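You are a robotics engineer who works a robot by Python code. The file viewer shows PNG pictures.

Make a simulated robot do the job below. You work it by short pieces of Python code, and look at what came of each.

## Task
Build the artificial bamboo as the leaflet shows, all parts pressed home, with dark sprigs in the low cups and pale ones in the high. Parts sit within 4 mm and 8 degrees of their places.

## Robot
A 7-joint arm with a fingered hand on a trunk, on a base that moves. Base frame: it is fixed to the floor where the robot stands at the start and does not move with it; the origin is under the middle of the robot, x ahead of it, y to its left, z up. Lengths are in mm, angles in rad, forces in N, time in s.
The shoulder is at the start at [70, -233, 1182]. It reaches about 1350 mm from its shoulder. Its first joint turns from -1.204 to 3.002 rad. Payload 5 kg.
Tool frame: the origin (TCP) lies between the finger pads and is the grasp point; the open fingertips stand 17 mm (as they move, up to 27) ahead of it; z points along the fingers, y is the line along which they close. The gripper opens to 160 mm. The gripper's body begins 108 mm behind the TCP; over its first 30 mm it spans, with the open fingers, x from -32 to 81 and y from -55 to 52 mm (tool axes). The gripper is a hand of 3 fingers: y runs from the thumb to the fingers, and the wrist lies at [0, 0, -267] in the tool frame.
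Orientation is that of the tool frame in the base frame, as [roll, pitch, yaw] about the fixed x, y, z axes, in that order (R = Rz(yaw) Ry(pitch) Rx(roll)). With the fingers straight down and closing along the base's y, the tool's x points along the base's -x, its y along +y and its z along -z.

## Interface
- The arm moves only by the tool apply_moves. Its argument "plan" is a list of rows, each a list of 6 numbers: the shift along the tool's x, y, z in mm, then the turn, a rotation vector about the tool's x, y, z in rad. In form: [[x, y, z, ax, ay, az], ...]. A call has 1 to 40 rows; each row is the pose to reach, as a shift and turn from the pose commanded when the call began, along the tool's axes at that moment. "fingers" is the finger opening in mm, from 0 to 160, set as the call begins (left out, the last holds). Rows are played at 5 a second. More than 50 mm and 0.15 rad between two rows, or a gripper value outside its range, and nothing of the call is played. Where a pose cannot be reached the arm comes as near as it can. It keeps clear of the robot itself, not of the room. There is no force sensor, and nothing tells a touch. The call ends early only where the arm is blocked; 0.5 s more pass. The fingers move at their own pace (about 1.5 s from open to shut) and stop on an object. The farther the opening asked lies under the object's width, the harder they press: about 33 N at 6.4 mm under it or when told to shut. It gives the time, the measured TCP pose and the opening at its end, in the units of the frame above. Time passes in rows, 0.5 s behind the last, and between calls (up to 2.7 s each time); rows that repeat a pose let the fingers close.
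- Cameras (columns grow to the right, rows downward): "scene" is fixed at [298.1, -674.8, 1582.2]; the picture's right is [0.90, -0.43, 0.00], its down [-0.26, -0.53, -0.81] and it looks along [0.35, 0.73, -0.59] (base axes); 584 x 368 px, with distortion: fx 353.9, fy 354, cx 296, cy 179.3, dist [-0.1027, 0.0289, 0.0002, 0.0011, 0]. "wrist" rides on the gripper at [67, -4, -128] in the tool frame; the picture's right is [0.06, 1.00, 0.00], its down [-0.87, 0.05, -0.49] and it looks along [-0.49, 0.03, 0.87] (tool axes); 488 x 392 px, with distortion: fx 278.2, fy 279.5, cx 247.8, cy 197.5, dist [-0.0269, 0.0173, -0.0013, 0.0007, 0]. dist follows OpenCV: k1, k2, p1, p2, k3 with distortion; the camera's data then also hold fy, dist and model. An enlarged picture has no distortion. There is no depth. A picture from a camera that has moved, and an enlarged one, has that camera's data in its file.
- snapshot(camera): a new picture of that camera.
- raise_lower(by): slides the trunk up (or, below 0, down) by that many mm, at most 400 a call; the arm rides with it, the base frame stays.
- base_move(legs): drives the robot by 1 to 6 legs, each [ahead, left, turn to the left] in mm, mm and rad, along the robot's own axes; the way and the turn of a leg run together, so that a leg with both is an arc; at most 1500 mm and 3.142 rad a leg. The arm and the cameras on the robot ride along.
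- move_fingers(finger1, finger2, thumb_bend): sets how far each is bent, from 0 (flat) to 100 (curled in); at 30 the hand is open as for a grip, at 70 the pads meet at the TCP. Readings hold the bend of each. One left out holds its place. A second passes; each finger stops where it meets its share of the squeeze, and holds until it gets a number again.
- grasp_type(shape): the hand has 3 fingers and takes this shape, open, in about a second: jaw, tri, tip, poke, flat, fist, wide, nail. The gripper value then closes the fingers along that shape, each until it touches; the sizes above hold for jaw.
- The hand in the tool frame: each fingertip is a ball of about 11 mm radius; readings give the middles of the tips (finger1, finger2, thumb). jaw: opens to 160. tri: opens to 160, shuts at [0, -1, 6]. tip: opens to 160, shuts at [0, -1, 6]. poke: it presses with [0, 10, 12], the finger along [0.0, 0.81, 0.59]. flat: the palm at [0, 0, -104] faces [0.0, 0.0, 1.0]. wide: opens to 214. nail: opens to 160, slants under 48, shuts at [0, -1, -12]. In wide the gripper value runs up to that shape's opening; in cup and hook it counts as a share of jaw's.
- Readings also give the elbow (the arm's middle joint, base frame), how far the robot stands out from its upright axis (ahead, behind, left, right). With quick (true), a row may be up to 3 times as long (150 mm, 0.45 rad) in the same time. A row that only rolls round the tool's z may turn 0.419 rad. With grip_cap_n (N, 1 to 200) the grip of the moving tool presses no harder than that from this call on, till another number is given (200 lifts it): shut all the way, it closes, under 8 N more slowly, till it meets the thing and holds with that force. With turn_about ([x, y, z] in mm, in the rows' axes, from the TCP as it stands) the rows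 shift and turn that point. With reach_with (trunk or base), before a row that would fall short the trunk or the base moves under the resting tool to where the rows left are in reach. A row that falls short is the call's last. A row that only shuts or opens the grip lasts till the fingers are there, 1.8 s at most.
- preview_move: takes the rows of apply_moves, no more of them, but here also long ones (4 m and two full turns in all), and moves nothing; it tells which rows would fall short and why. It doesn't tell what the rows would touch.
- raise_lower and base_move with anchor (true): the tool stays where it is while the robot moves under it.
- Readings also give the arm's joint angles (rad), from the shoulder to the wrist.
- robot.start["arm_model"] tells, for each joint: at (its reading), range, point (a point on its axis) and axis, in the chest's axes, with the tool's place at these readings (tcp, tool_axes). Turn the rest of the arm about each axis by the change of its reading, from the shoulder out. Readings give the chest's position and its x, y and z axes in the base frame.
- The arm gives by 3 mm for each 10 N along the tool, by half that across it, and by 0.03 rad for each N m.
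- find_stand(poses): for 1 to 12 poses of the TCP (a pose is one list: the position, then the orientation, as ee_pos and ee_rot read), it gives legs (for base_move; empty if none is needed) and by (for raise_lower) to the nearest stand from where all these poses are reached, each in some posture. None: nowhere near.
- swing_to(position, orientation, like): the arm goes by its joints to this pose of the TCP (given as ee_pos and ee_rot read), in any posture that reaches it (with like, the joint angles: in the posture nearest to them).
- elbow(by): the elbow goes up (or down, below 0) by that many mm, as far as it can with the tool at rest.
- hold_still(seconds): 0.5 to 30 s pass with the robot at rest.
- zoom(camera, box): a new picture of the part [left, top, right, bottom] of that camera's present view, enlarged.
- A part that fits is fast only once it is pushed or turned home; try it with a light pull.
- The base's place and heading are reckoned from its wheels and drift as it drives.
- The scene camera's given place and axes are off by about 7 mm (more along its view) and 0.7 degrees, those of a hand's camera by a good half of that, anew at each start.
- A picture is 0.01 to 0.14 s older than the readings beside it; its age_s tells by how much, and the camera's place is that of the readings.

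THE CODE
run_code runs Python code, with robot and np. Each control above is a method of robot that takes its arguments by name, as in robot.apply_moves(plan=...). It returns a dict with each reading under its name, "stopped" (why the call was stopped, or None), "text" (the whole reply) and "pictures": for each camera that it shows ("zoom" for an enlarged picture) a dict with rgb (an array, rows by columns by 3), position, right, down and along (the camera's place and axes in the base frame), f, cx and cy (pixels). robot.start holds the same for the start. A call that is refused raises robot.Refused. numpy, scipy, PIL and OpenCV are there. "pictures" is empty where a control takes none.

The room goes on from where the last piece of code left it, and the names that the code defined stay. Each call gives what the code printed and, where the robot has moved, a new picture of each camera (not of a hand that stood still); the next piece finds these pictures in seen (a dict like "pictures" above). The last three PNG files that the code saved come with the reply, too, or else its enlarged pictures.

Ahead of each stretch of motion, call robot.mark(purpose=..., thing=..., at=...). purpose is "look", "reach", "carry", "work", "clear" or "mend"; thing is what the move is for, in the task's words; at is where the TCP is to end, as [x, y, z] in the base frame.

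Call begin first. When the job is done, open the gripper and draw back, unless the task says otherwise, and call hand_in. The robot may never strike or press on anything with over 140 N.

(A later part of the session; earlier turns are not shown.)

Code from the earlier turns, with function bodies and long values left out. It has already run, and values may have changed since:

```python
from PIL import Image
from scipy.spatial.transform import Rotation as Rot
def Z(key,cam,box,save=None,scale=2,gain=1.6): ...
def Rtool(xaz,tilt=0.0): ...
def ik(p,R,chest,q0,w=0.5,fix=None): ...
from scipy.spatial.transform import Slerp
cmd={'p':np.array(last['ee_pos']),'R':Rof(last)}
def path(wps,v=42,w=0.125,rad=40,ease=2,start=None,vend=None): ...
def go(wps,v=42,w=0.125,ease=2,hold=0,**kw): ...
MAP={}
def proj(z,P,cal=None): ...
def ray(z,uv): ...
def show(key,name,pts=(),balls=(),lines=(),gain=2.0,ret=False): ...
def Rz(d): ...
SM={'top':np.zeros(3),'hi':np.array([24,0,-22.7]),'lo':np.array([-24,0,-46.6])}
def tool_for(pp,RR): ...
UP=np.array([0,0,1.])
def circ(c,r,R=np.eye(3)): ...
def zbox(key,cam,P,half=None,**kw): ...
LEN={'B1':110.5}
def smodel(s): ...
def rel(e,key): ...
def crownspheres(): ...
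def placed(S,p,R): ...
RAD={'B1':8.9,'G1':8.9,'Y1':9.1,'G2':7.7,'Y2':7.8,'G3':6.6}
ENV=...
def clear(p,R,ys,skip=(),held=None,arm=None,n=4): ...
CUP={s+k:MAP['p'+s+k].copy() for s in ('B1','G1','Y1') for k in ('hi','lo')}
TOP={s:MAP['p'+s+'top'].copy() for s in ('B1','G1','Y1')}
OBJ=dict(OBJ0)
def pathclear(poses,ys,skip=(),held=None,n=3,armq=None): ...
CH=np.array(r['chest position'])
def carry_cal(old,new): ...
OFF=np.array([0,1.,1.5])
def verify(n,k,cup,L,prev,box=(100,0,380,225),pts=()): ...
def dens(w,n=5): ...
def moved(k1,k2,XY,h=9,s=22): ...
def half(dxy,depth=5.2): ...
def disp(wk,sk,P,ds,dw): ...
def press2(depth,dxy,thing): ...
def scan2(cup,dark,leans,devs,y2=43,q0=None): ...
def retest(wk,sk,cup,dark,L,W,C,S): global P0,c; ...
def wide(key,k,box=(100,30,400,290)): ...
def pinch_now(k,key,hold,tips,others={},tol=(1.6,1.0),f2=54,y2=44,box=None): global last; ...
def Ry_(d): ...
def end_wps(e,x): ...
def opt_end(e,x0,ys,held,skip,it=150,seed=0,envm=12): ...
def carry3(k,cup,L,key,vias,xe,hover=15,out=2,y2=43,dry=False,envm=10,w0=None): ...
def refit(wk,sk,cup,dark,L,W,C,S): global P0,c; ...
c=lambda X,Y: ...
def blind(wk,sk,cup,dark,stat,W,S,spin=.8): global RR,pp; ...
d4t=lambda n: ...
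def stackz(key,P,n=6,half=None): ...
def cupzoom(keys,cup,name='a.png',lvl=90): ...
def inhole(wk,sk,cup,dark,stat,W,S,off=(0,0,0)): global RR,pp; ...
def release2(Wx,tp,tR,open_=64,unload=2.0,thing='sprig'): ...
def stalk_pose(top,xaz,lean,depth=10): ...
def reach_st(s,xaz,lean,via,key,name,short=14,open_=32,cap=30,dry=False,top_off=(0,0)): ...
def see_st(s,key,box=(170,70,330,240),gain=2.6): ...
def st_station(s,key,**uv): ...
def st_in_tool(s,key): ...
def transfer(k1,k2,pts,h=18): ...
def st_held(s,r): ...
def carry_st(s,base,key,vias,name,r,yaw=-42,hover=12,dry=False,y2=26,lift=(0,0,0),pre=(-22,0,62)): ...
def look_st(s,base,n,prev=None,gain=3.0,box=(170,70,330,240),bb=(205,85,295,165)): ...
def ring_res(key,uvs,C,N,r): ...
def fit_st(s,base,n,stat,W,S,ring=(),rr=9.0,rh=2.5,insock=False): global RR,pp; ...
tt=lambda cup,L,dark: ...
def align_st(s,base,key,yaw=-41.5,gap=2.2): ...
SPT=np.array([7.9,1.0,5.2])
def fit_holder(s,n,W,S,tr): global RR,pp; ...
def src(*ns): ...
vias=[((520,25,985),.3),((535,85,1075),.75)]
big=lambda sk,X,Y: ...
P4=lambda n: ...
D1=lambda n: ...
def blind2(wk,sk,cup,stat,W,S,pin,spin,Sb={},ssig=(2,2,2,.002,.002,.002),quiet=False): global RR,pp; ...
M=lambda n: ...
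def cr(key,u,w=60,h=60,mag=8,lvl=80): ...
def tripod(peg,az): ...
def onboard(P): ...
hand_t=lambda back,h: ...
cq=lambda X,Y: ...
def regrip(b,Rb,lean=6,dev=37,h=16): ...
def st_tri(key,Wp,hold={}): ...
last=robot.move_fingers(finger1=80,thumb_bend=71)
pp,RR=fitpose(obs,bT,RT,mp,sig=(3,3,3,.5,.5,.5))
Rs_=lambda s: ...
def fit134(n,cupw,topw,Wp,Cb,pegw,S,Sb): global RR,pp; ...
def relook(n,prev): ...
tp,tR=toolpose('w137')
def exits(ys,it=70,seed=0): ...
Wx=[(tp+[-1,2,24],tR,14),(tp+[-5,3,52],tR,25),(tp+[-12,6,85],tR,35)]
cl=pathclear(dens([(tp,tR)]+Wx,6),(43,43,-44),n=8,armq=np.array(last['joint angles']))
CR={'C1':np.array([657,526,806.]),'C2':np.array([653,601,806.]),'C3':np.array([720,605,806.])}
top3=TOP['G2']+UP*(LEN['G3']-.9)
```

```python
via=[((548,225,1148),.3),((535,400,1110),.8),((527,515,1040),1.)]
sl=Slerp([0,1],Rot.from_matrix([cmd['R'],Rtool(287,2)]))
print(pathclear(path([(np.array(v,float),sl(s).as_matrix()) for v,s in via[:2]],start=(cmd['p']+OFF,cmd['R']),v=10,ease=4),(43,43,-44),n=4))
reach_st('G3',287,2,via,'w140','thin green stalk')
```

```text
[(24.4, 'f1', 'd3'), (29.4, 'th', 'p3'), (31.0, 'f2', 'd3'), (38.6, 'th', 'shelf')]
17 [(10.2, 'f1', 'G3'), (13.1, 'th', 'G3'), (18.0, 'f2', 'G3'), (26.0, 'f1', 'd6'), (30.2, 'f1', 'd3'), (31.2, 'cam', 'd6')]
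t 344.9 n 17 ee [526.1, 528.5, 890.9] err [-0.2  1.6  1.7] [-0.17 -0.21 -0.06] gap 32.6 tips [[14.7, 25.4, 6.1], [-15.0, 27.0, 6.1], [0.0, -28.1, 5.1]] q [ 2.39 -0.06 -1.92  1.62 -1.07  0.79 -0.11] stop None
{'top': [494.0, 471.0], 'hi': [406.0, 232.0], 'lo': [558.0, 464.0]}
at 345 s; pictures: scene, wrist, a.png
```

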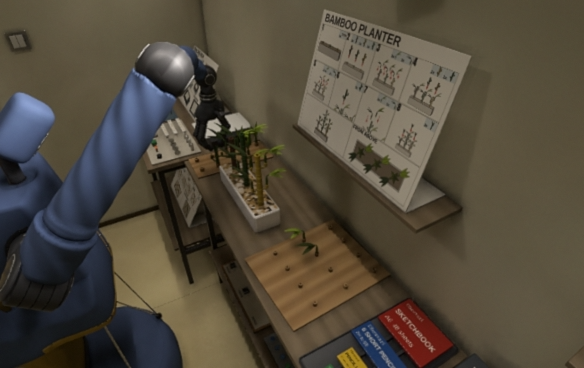

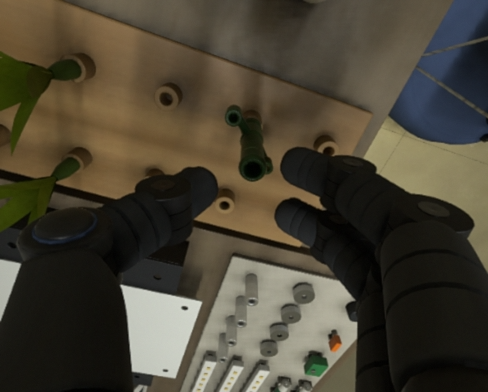

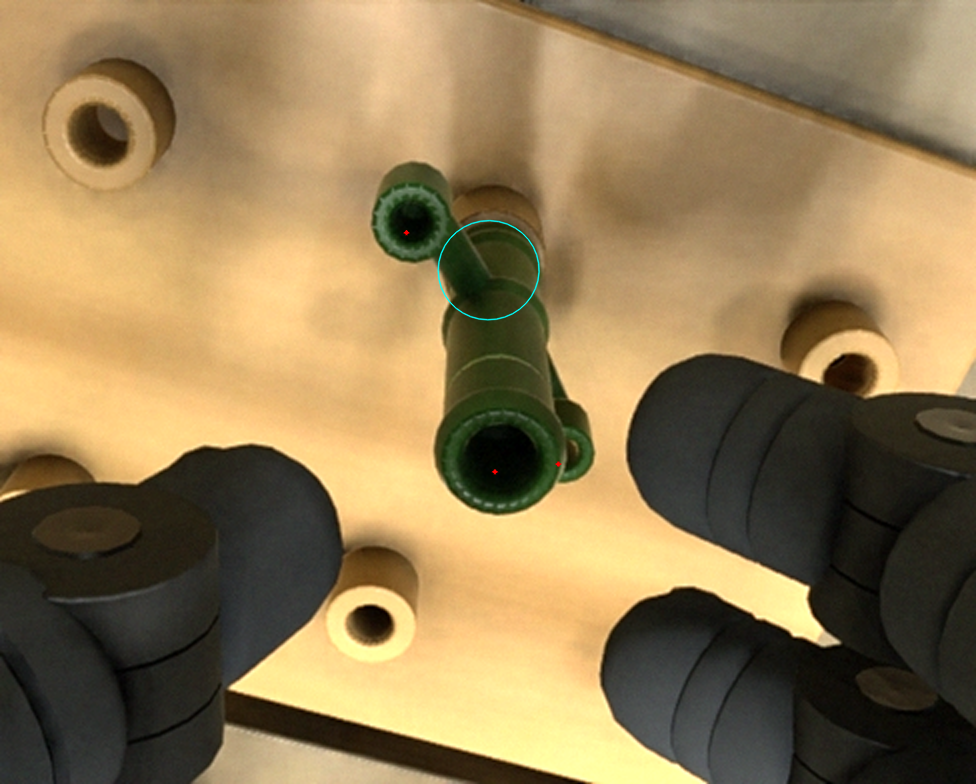

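```python
Z('w140w','wrist',[0,0,488,392]);Z('w140c','wrist',[0,30,150,230])
st_station('G3','w140',top=(499,461),hi=(411,222),lo=(563,452))
G=stalk_pose(MAP['G3top'],287,2);pc,Rc=rel(G,'w140');print(pc-cmd['p'])
go([(pc,Rc,7)],ease=1)
see_st('G3','w141');Z('w141c','wrist',[0,30,150,230]);zbox('s141','scene',MAP['G3top']-UP*25);show('s141','b.png',gain=3,pts=[MAP['G3'+k] for k in SM])
```

```text
cam [0.18 0.97 0.86] [ 0.09  0.01 -0.04] [0.4, -0.8, 0.0, -0.3, -0.7, 1.6]
[ -0.41  -1.47 -15.72]
t 345.9 n 4 ee [525.9, 528.7, 876.0] err [0.  3.3 2.5] [-0.12 -0.05 -0.12] gap 32.6 tips [[14.7, 25.4, 6.1], [-15.0, 27.0, 6.1], [0.0, -28.1, 5.1]] q [ 2.37 -0.06 -1.92  1.64 -1.06  0.77 -0.1 ] stop None
{'top': [493.0, 544.0], 'hi': [395.0, 279.0], 'lo': [559.0, 513.0]}
at 346 s; pictures: scene, wrist, a.png, b.png
```

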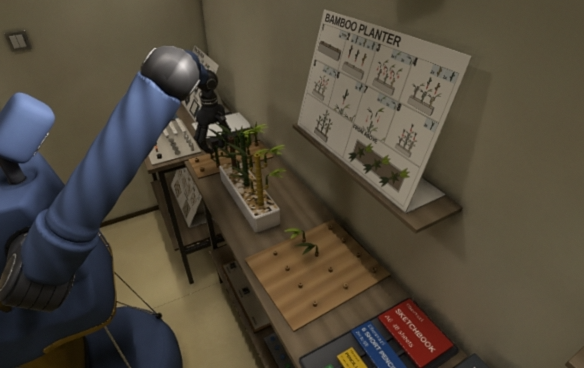

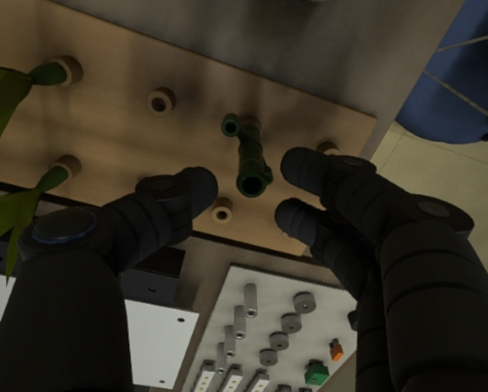

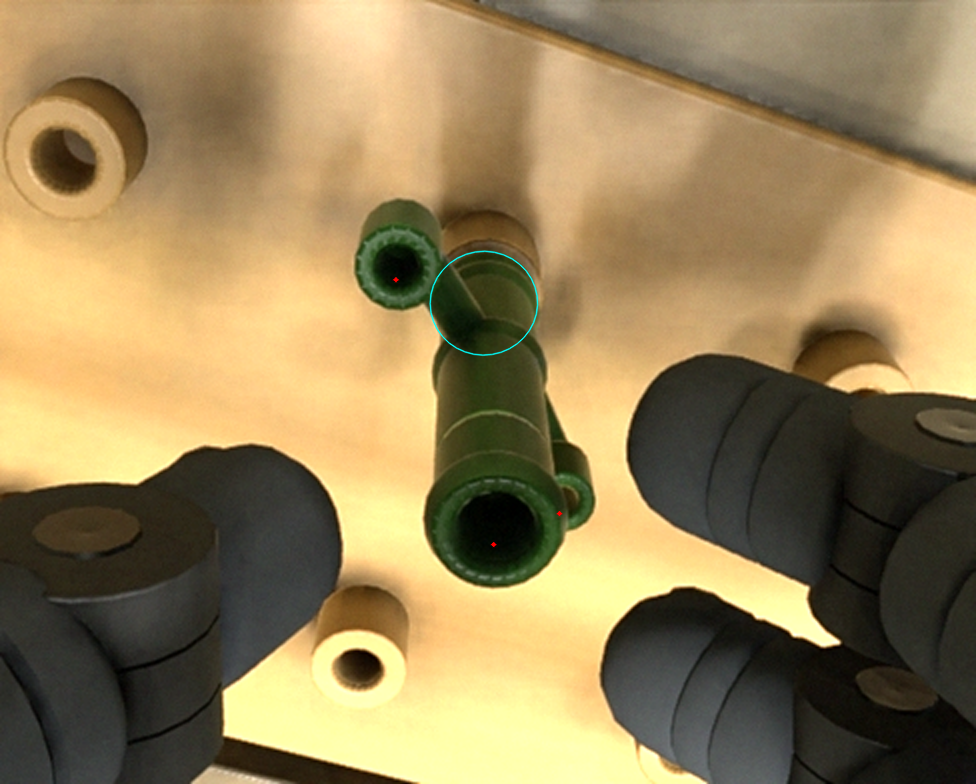

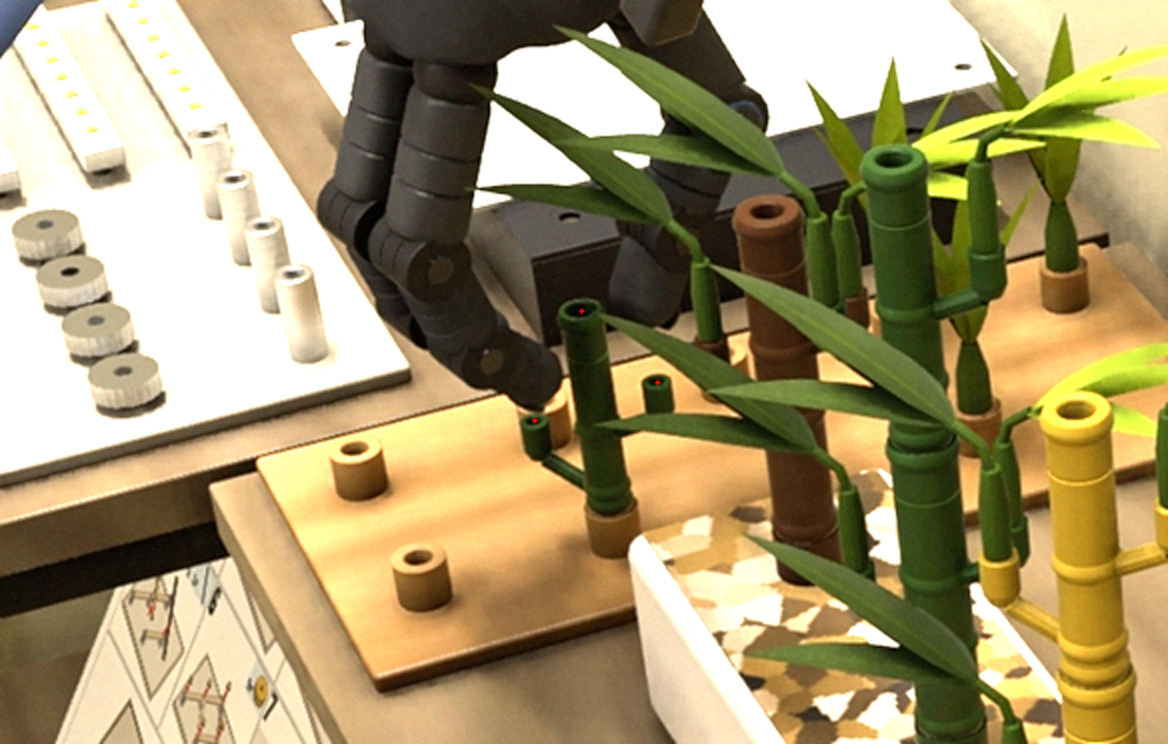

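```python
st_station('G3','w141',top=(496,531),hi=(397,267),lo=(562,499))
g=st_in_tool('G3','w141')
if abs(g[0]-8.1)<.9 and abs(g[1]-.7)<1.3:
    last=robot.move_fingers(finger1=78,thumb_bend=70);print(last['bend'],last['fingertips'])
    see_st('G3','w142');carry_cal('w141','w142');zbox('s142','scene',MAP['G3top']-UP*25);show('s142','b.png',gain=3,pts=[MAP['G3'+k] for k in SM])
```

```text
cam [-0.12  0.95  0.95] [ 0.1   0.04 -0.06] [-0.1, -0.8, 0.6, -0.6, -0.7, 2.0]
axis at tip level [8.3  1.15 5.2 ] depth 9.7
[70.0, 62.0, 70.0] [[14.7, 13.8, 1.8], [-15.0, 27.0, 6.1], [-0.9, -10.8, 5.1]]
{'top': [493.0, 545.0], 'hi': [396.0, 280.0], 'lo': [560.0, 514.0]}
at 347 s; pictures: scene, wrist, a.png, b.png
```

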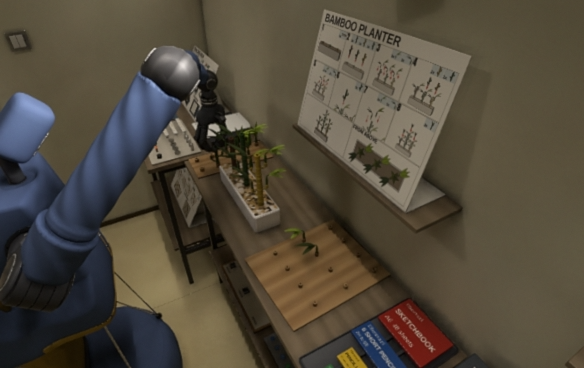

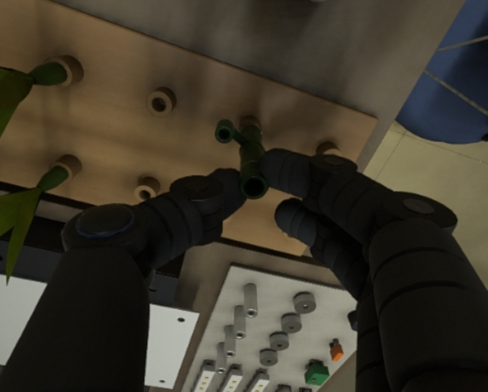

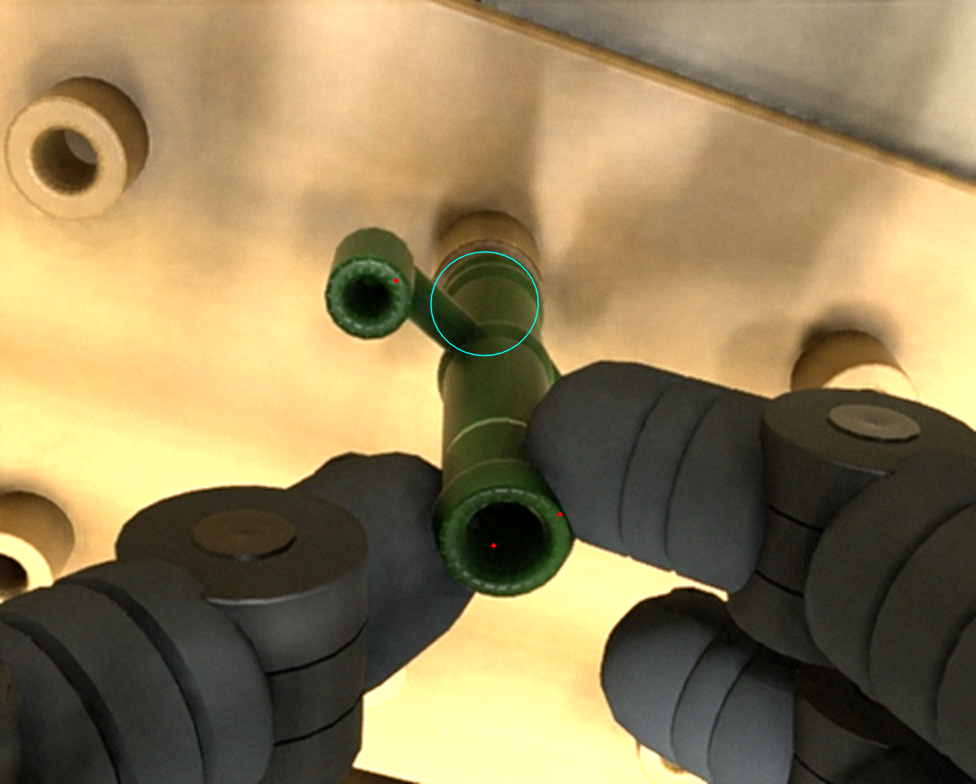

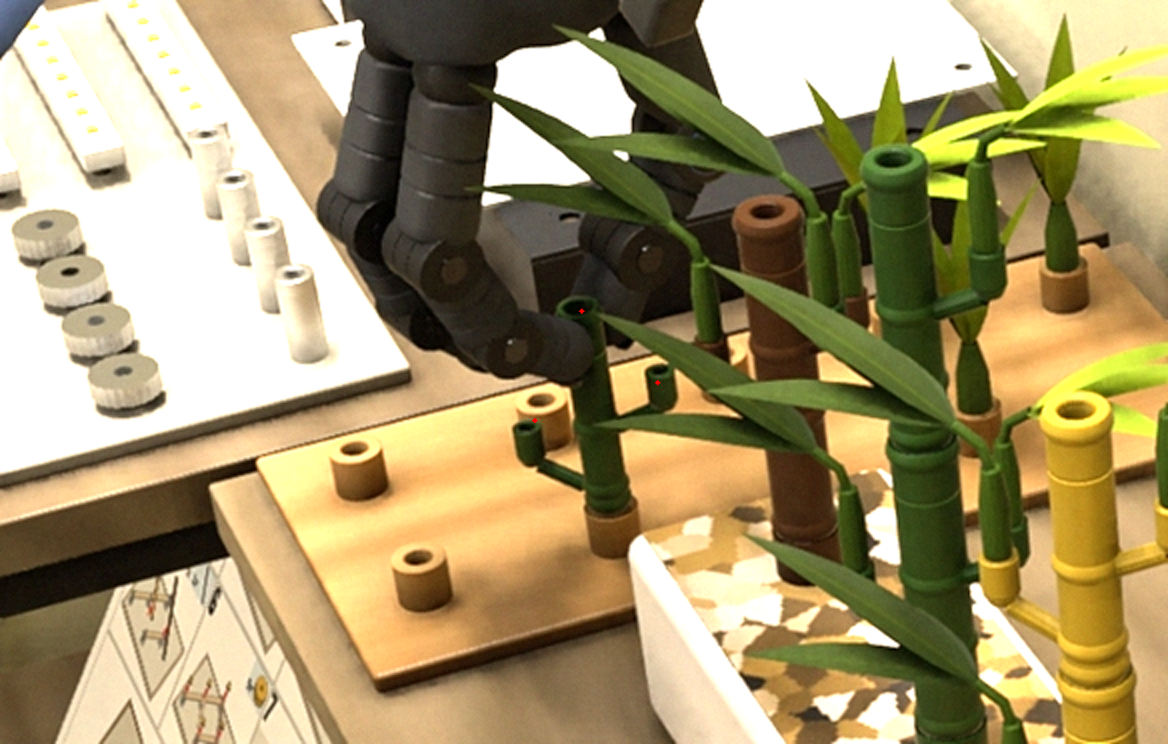

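```python
fit_holder('G3',142,{'top':(504,541),'hi':(368,297)},{'top':(577,307),'hi':(659,371),'lo':(527,428)},[MAP['G1top']-UP*LEN['G1'],MAP['G3top']-UP*(LEN['G3']+12)+[30,-30,0]])
vias=[((531,520,1035),.2),((555,420,1150),.7)]
carry_st('G3','G2','w142',vias,'thin green stalk',6.6,dry=True,pre=(0,40,42))
```

```text
Traceback (most recent call last):
  File "code336", line 1, in <module>
    fit_holder('G3',142,{'top':(504,541),'hi':(368,297)},{'top':(577,307),'hi':(659,371),'lo':(527,428)},[MAP['G1top']-UP*LEN['G1'],MAP['G3top']-UP*(LEN['G3']+12)+[30,-30,0]])
    ~~~~~~~~~~^^^^^^^^^^^^^^^^^^^^^^^^^^^^^^^^^^^^^^^^^^^^^^^^^^^^^^^^^^^^^^^^^^^^^^^^^^^^^^^^^^^^^^^^^^^^^^^^^^^^^^^^^^^^^^^^^^^^^^^^^^^^^^^^^^^^^^^^^^^^^^^^^^^^^^^^^^^^^^^^^
  File "code224", line 3, in fit_holder
    transfer('w%d'%(n-1),'w%d'%n,tr)
    ~~~~~~~~^^^^^^^^^^^^^^^^^^^^^^^^
  File "code211", line 4, in transfer
    u=proj(k1,P);s=shift(k1,k2,u,h,10)
                   ~~~~~^^^^^^^^^^^^^^
  File "code32", line 5, in shift
    u,v=int(uv[0]/2),int(uv[1]/2);t=a[v-h:v+h,u-h:u+h];m=cv2.matchTemplate(b[v-h-s:v+h+s,u-h-s:u+h+s],t,cv2.TM_CCOEFF_NORMED)
                                                         ~~~~~~~~~~~~~~~~~^^^^^^^^^^^^^^^^^^^^^^^^^^^^^^^^^^^^^^^^^^^^^^^^^^^
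cv2.error: OpenCV(4.12.0) /io/opencv/modules/imgproc/src/templmatch.cpp:587: error: (-215:Assertion failed) corr.rows <= img.rows + templ.rows - 1 && corr.cols <= img.cols + templ.cols - 1 in function 'crossCorr'
at 347 s; pictures: none, as the robot has not moved
```

```python
def onz2(key,uv,z):
    o,d=ray(key,uv);return o+d*((z-o[2])/d[2])
fit_holder('G3',142,{'top':(504,541),'hi':(368,297)},{'top':(577,307),'hi':(659,371),'lo':(527,428)},[onz2('w141',u,z) for u,z in (((75,150),803),((490,215),792),((845,345),792))])
vias=[((531,520,1035),.2),((555,420,1150),.7)]
carry_st('G3','G2','w142',vias,'thin green stalk',6.6,dry=True,pre=(0,40,42))
```

```text
3
cam [-0.11  1.29  1.05] [ 0.03  0.02 -0.05] [0.1, -0.2, -0.1, -0.1, 0.0, 0.4]
fit [526.59 520.81 882.02] tilt [-0.71  0.69] yaw -30.8 sd [0.14 0.24 0.31] [0.37 0.34 0.55] res [-0.4 -0.5  0.7  1.   0.5  1.2  0.  -0.3  0.6 -0.5  0.  -0.7  1. ]
[ 7.13  2.06 -5.31] [-0.05  0.01 -1.  ]
18 [(8.7, 'held', 'G2'), (16.1, 'held', 'table'), (20.9, 'held', 'p3'), (25.9, 'f1', 'd6'), (29.3, 'cam', 'd6'), (31.6, 'held', 'd6'), (35.0, 'held', 'd3'), (35.1, 'palm', 'd6')] [ 566.05  276.77 1146.43] (3, 288)
DRY every row is in reach
at 347 s; pictures: scene, wrist
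```

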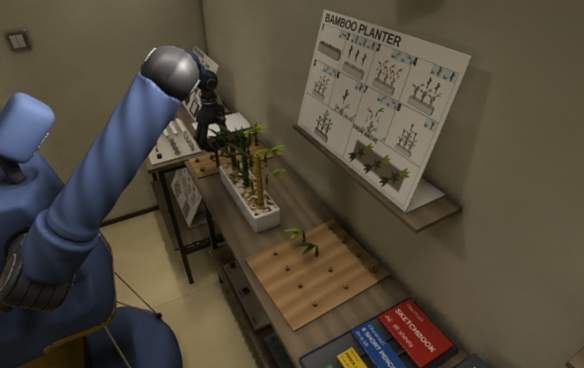

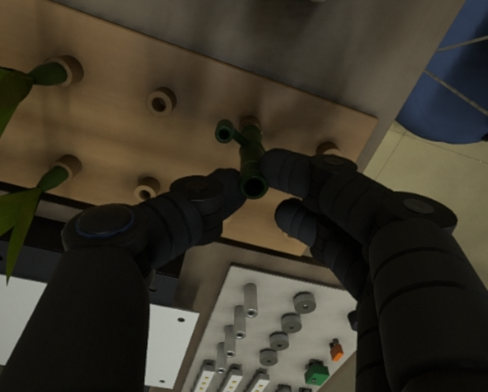

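```python
carry_st('G3','G2','w142',vias,'thin green stalk',6.6,pre=(0,40,42))
look_st('G3','G2',143,prev=None)
```

```text
18 [(8.7, 'held', 'G2'), (16.1, 'held', 'table'), (20.9, 'held', 'p3'), (25.9, 'f1', 'd6'), (29.3, 'cam', 'd6'), (31.6, 'held', 'd6'), (35.0, 'held', 'd3'), (35.1, 'palm', 'd6')] [ 566.05  276.77 1146.43] (3, 288)
t 351.1 n 18 ee [565.4, 273.9, 1144.6] err [-0.1  0.1  1.7] [ 0.03 -0.02 -0.23] gap 15.0 tips [[14.8, 16.3, 3.9], [-15.0, 27.0, 6.1], [0.5, -9.6, 4.4]] q [ 2.77  0.14 -2.26  1.51 -1.25  1.23 -0.52] stop None
pred peg-top [-1.39 -2.94  9.64] [-0.05 -0.  ]
w143 {'top': [503.0, 540.0], 'hi': [369.0, 299.0], 'lo': [593.0, 488.0], 'peg': [486.0, 270.0], 'base': [488.0, 293.0]} sock [474. 267.]
w143b {'top': [521.0, 1000.0], 'hi': [235.0, 486.0], 'lo': [711.0, 888.0], 'peg': [484.0, 425.0], 'base': [487.0, 475.0]} sock [458. 418.]
s143 {'top': [570.0, 191.0], 'hi': [668.0, 288.0], 'lo': [500.0, 352.0], 'peg': [601.0, 507.0], 'base': [598.0, 469.0]} sock [606. 534.]
at 351 s; pictures: scene, wrist, a.png, b.png, c.png
```

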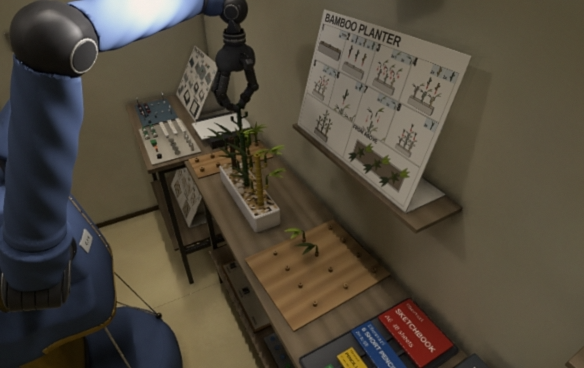

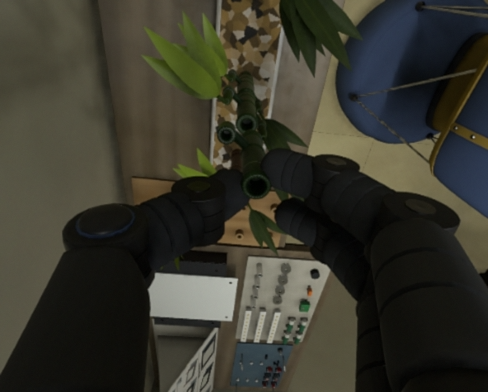

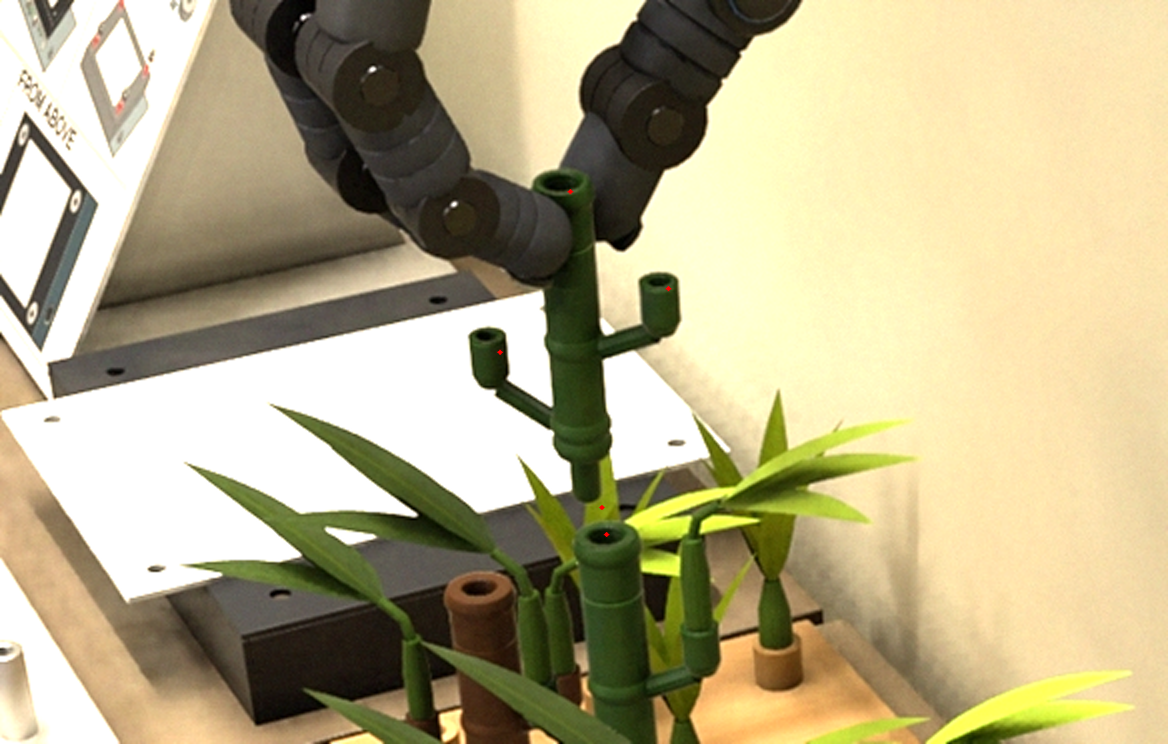

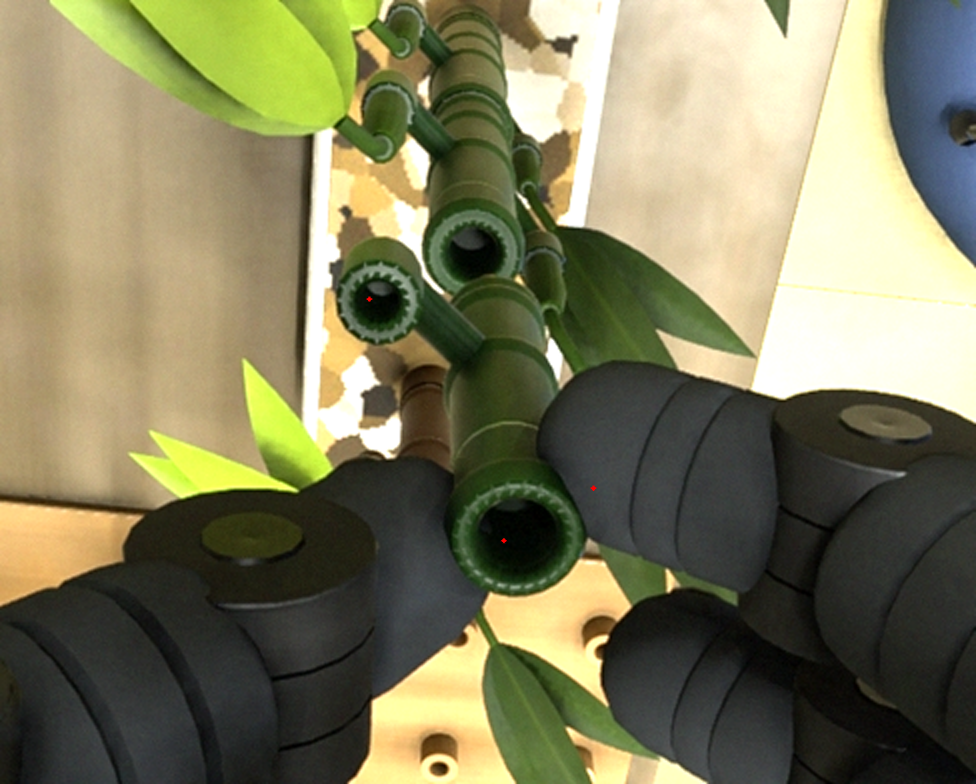

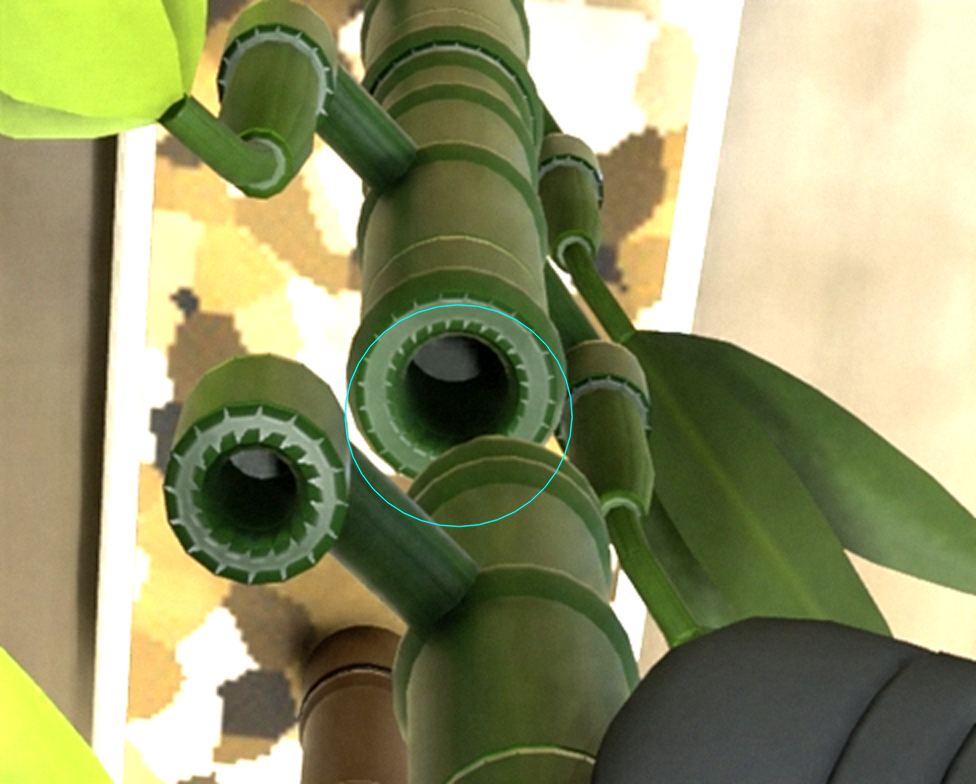

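```python
stat=[('w143b',TOP['G2'],(460,390),2),('w143b',tt('G2hi',0,0),(264,163),4),('w143b',tt('G2lo',0,0),(622,509),4),('w143b',tt('G1lo',0,0),(573,252),4)]
RING3=[(497,436),(440,458),(412,488),(548,455),(585,487)]
fit_st('G3','G2',143,stat,{'top':(517,537),'hi':(378,300)},{'top':(562,181),'hi':(659,280),'lo':(487,335),'peg':(587,496)},ring=RING3,rr=7.7)
m=smodel('G3');show('w143b','c.png',lines=[circ(TOP['G2'],8,np.eye(3)),circ(pp-RR[:,2]*(LEN['G3']-2.5),7.7,RR)],gain=2.7)
e=tool_for(TOP['G2']+UP*(LEN['G3']+11+2.2),Rz(-41.8));pc,Rc=rel(e,'w143');print(pc-cmd['p'],np.degrees(Rot.from_matrix(Rc@cmd['R'].T).as_rotvec()))
```

```text
cam [-0.18  1.64  1.26] [ 0.04 -0.   -0.02] [-0.1, 0.3, 0.3, -0.8, -0.1, 1.1, -0.2, -0.5]
fit [ 562.    267.04 1151.06] tilt [ 0.22 -3.46] yaw -41.9 sd [0.12 0.19 0.17] [0.17 0.15 0.42] res [-0.6  0.4  1.   2.2  0.9  2.2  0.2  2.   1.   0.9 -0.4 -5.2 -0.2 -0.7 -0.5 -2.1 -1.5]
peg-sock [-3.15  3.11 11.84] base-sock [-3.1   2.44 22.82] top [-2.81 -2.16]
[ 2.81  1.81 -9.98] [-3.46 -0.23  0.14]
at 351 s; pictures: c.png
```

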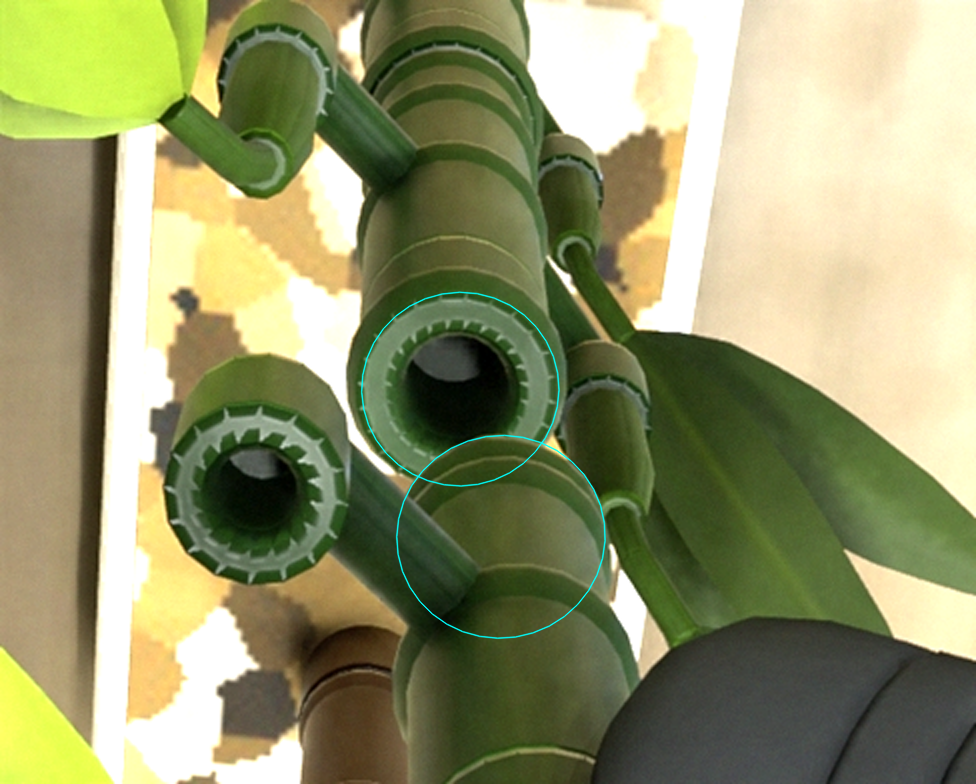

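```python
print({k:proj('s143',pp+RR@m[k]).round(1) for k in ('base','peg','top')})
align_st('G3','G2','w143',yaw=-41.8,gap=3.4)
look_st('G3','G2',144,prev='w143')
Image.fromarray(np.hstack([cr(k_,proj(k_,TOP['G2']+UP*10),w=50,h=70,mag=11,lvl=110) for k_ in ('s143','s144')])).save('b.png')
```

```text
{'base': array([583.8, 453.7]), 'peg': array([586.6, 490.8]), 'top': array([562.9, 183.2])}
move [ 2.81  1.81 -8.78] [-3.46 -0.23  0.14]
t 352.1 n 4 ee [566.6, 276.2, 1135.9] err [-1.7  0.6  1.7] [ 0.21 -0.31  0.32] gap 15.0 tips [[14.8, 16.3, 3.9], [-15.0, 27.0, 6.1], [0.5, -9.6, 4.4]] q [ 2.78  0.09 -2.3   1.5  -1.26  1.23 -0.56] stop None
pred peg-top [1.11 0.58 3.77] [-0.16 -0.06]
w144 {'top': [516.0, 538.0], 'hi': [380.0, 303.0], 'lo': [601.0, 505.0], 'peg': [491.0, 298.0], 'base': [493.0, 318.0]} sock [498. 289.]
w144b {'top': [548.0, 994.0], 'hi': [257.0, 496.0], 'lo': [729.0, 926.0], 'peg': [495.0, 484.0], 'base': [499.0, 528.0]} sock [509. 466.]
s144 {'top': [577.0, 206.0], 'hi': [675.0, 302.0], 'lo': [507.0, 366.0], 'peg': [608.0, 519.0], 'base': [604.0, 482.0]} sock [606. 534.]
at 352 s; pictures: scene, wrist, a.png, c.png, b.png
```

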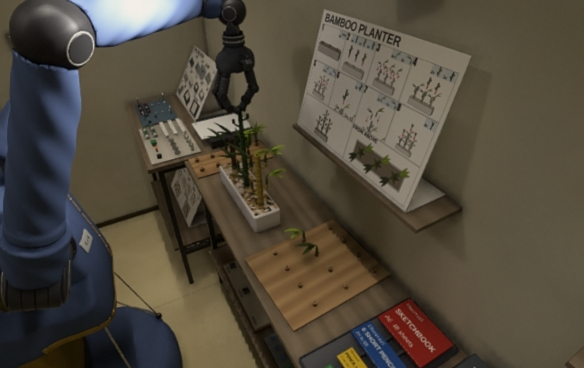

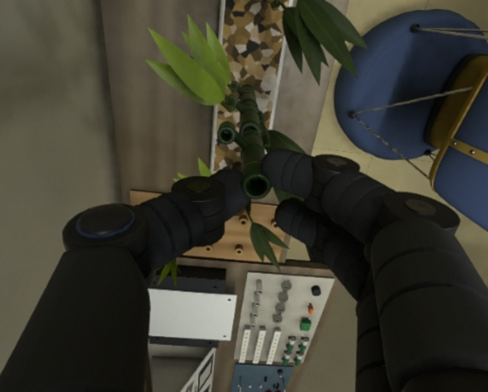

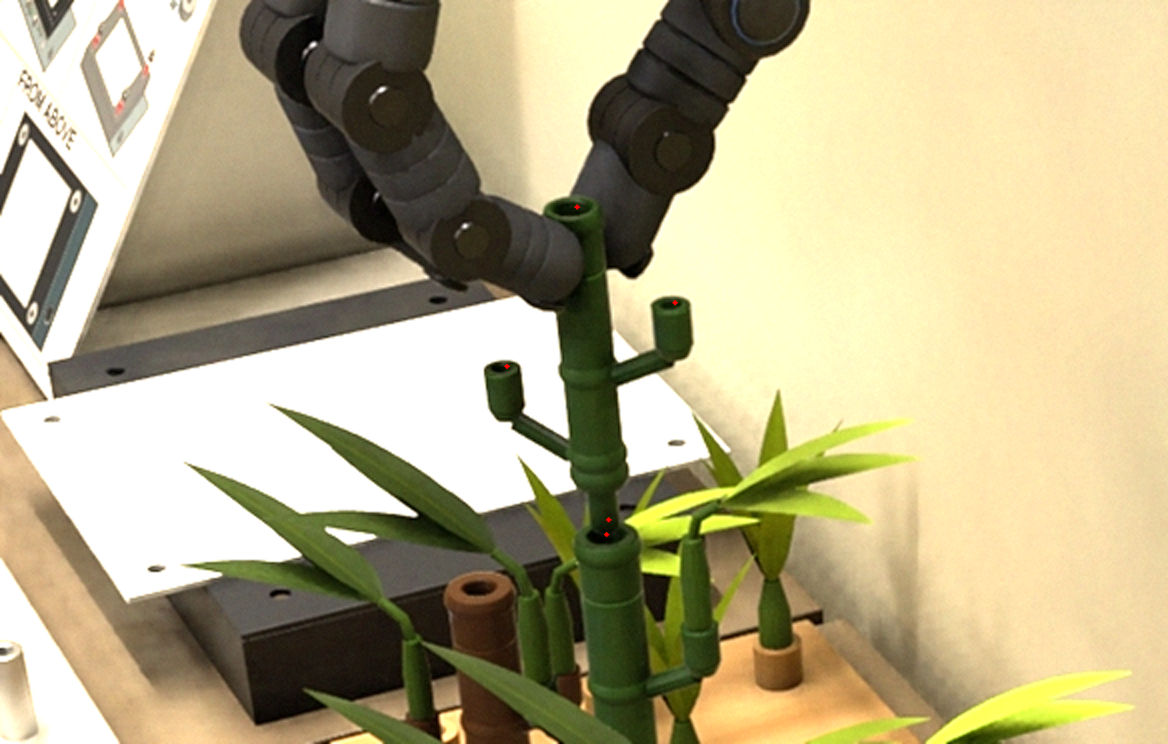

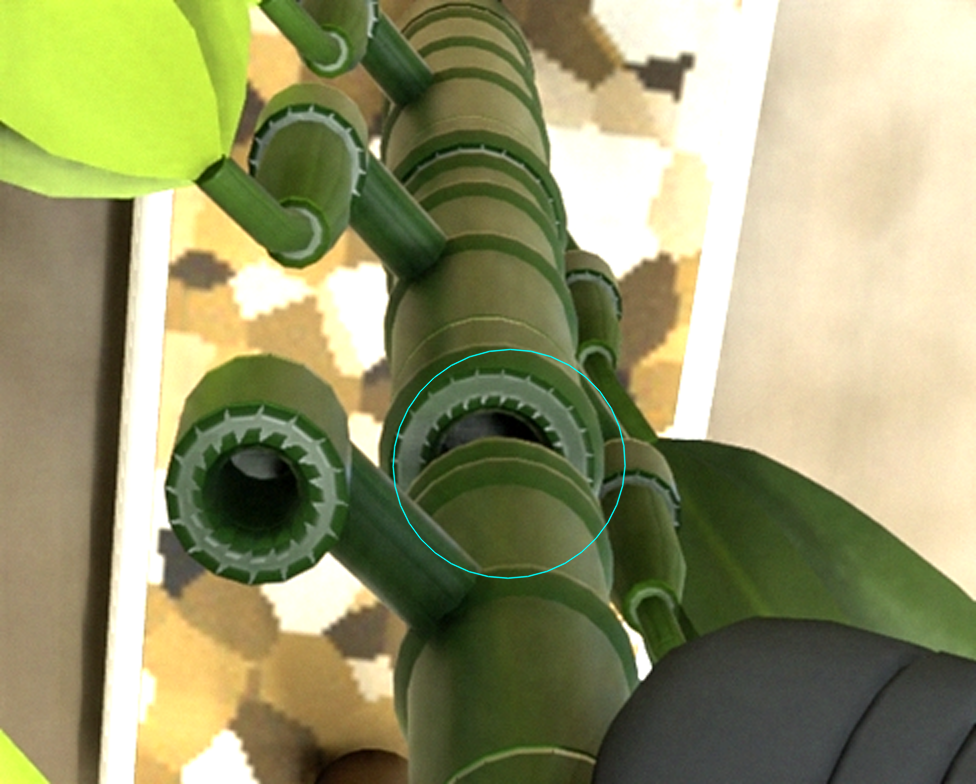

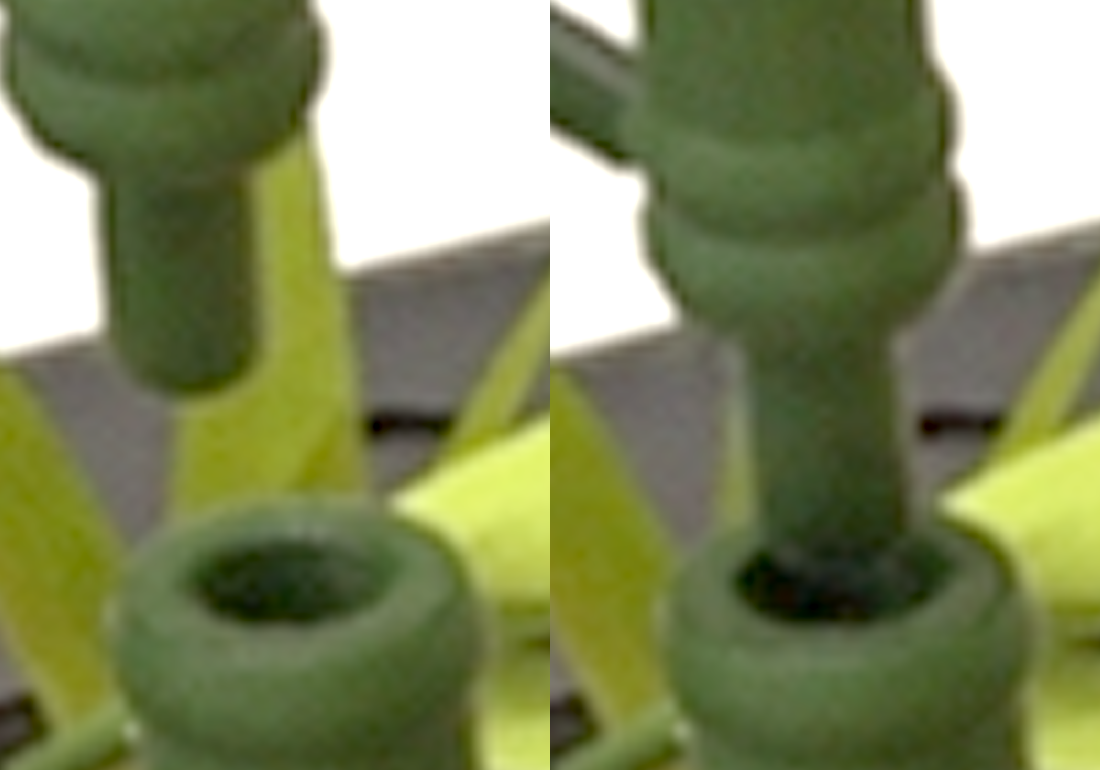

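```python
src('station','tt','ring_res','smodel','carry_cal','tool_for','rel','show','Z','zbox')
print(RING3)
print(LEN,RAD,TOP)
print({k:v for k,v in CUP.items()})
show('w144b','c.png',gain=2.7)
show('w144','b.png',gain=2.7)
show('s144','a.png',gain=3)
```

```text
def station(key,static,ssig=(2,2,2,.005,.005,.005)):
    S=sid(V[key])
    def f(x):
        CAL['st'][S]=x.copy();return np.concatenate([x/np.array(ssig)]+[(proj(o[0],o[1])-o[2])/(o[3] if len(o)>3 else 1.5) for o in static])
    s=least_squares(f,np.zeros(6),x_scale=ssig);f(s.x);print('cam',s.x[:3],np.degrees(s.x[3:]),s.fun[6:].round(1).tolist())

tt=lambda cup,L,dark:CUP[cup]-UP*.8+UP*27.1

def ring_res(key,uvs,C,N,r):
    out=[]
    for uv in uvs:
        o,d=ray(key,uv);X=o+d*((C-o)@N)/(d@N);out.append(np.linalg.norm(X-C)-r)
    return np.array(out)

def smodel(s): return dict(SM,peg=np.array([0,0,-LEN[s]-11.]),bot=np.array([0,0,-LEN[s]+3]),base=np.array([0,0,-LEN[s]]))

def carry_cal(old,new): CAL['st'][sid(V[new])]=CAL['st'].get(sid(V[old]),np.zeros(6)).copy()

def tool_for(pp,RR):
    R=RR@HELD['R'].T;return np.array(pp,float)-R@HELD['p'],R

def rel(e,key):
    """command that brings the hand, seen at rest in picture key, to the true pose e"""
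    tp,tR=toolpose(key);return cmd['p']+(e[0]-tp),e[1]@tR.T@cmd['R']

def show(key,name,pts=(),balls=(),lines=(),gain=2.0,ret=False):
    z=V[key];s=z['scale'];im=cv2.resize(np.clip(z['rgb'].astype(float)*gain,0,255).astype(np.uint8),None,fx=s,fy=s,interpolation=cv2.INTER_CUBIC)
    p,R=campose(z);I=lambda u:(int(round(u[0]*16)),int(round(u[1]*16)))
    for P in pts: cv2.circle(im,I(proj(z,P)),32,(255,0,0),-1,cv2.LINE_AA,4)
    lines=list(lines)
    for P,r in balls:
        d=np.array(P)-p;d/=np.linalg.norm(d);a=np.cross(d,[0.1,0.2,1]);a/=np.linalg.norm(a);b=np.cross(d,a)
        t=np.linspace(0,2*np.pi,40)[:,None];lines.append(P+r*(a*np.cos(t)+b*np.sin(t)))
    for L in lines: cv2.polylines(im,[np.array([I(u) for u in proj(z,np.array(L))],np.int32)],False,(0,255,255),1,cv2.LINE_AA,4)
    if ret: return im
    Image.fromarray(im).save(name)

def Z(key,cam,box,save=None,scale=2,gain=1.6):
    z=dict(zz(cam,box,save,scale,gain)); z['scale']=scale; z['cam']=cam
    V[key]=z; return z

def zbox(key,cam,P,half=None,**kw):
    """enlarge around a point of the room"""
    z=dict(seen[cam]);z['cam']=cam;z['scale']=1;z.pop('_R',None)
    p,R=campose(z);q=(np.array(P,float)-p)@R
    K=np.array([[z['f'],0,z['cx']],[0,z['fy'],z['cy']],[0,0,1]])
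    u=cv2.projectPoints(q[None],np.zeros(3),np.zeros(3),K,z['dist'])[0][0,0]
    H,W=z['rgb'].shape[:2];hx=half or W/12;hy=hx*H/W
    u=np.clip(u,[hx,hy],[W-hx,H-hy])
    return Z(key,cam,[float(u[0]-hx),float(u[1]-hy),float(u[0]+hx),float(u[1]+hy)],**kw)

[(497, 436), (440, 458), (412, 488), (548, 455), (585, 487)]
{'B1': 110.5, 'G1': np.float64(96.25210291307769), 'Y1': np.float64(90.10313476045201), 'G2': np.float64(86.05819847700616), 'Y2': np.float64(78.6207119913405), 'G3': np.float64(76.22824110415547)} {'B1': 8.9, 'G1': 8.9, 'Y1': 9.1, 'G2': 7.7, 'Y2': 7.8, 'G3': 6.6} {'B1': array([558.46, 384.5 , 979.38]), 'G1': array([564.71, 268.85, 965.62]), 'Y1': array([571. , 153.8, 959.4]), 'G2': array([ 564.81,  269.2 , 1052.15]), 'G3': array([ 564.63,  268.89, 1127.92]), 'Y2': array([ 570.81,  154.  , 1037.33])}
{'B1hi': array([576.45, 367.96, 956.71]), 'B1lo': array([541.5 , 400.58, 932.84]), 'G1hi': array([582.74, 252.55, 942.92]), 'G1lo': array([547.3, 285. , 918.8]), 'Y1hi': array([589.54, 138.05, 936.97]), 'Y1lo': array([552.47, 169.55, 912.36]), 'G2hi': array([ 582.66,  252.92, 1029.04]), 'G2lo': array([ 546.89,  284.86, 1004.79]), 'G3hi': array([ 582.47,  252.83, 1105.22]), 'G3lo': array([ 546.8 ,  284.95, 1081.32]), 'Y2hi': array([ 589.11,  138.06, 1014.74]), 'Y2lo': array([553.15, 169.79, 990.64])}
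at 352 s; pictures: c.png, b.png, a.png
```

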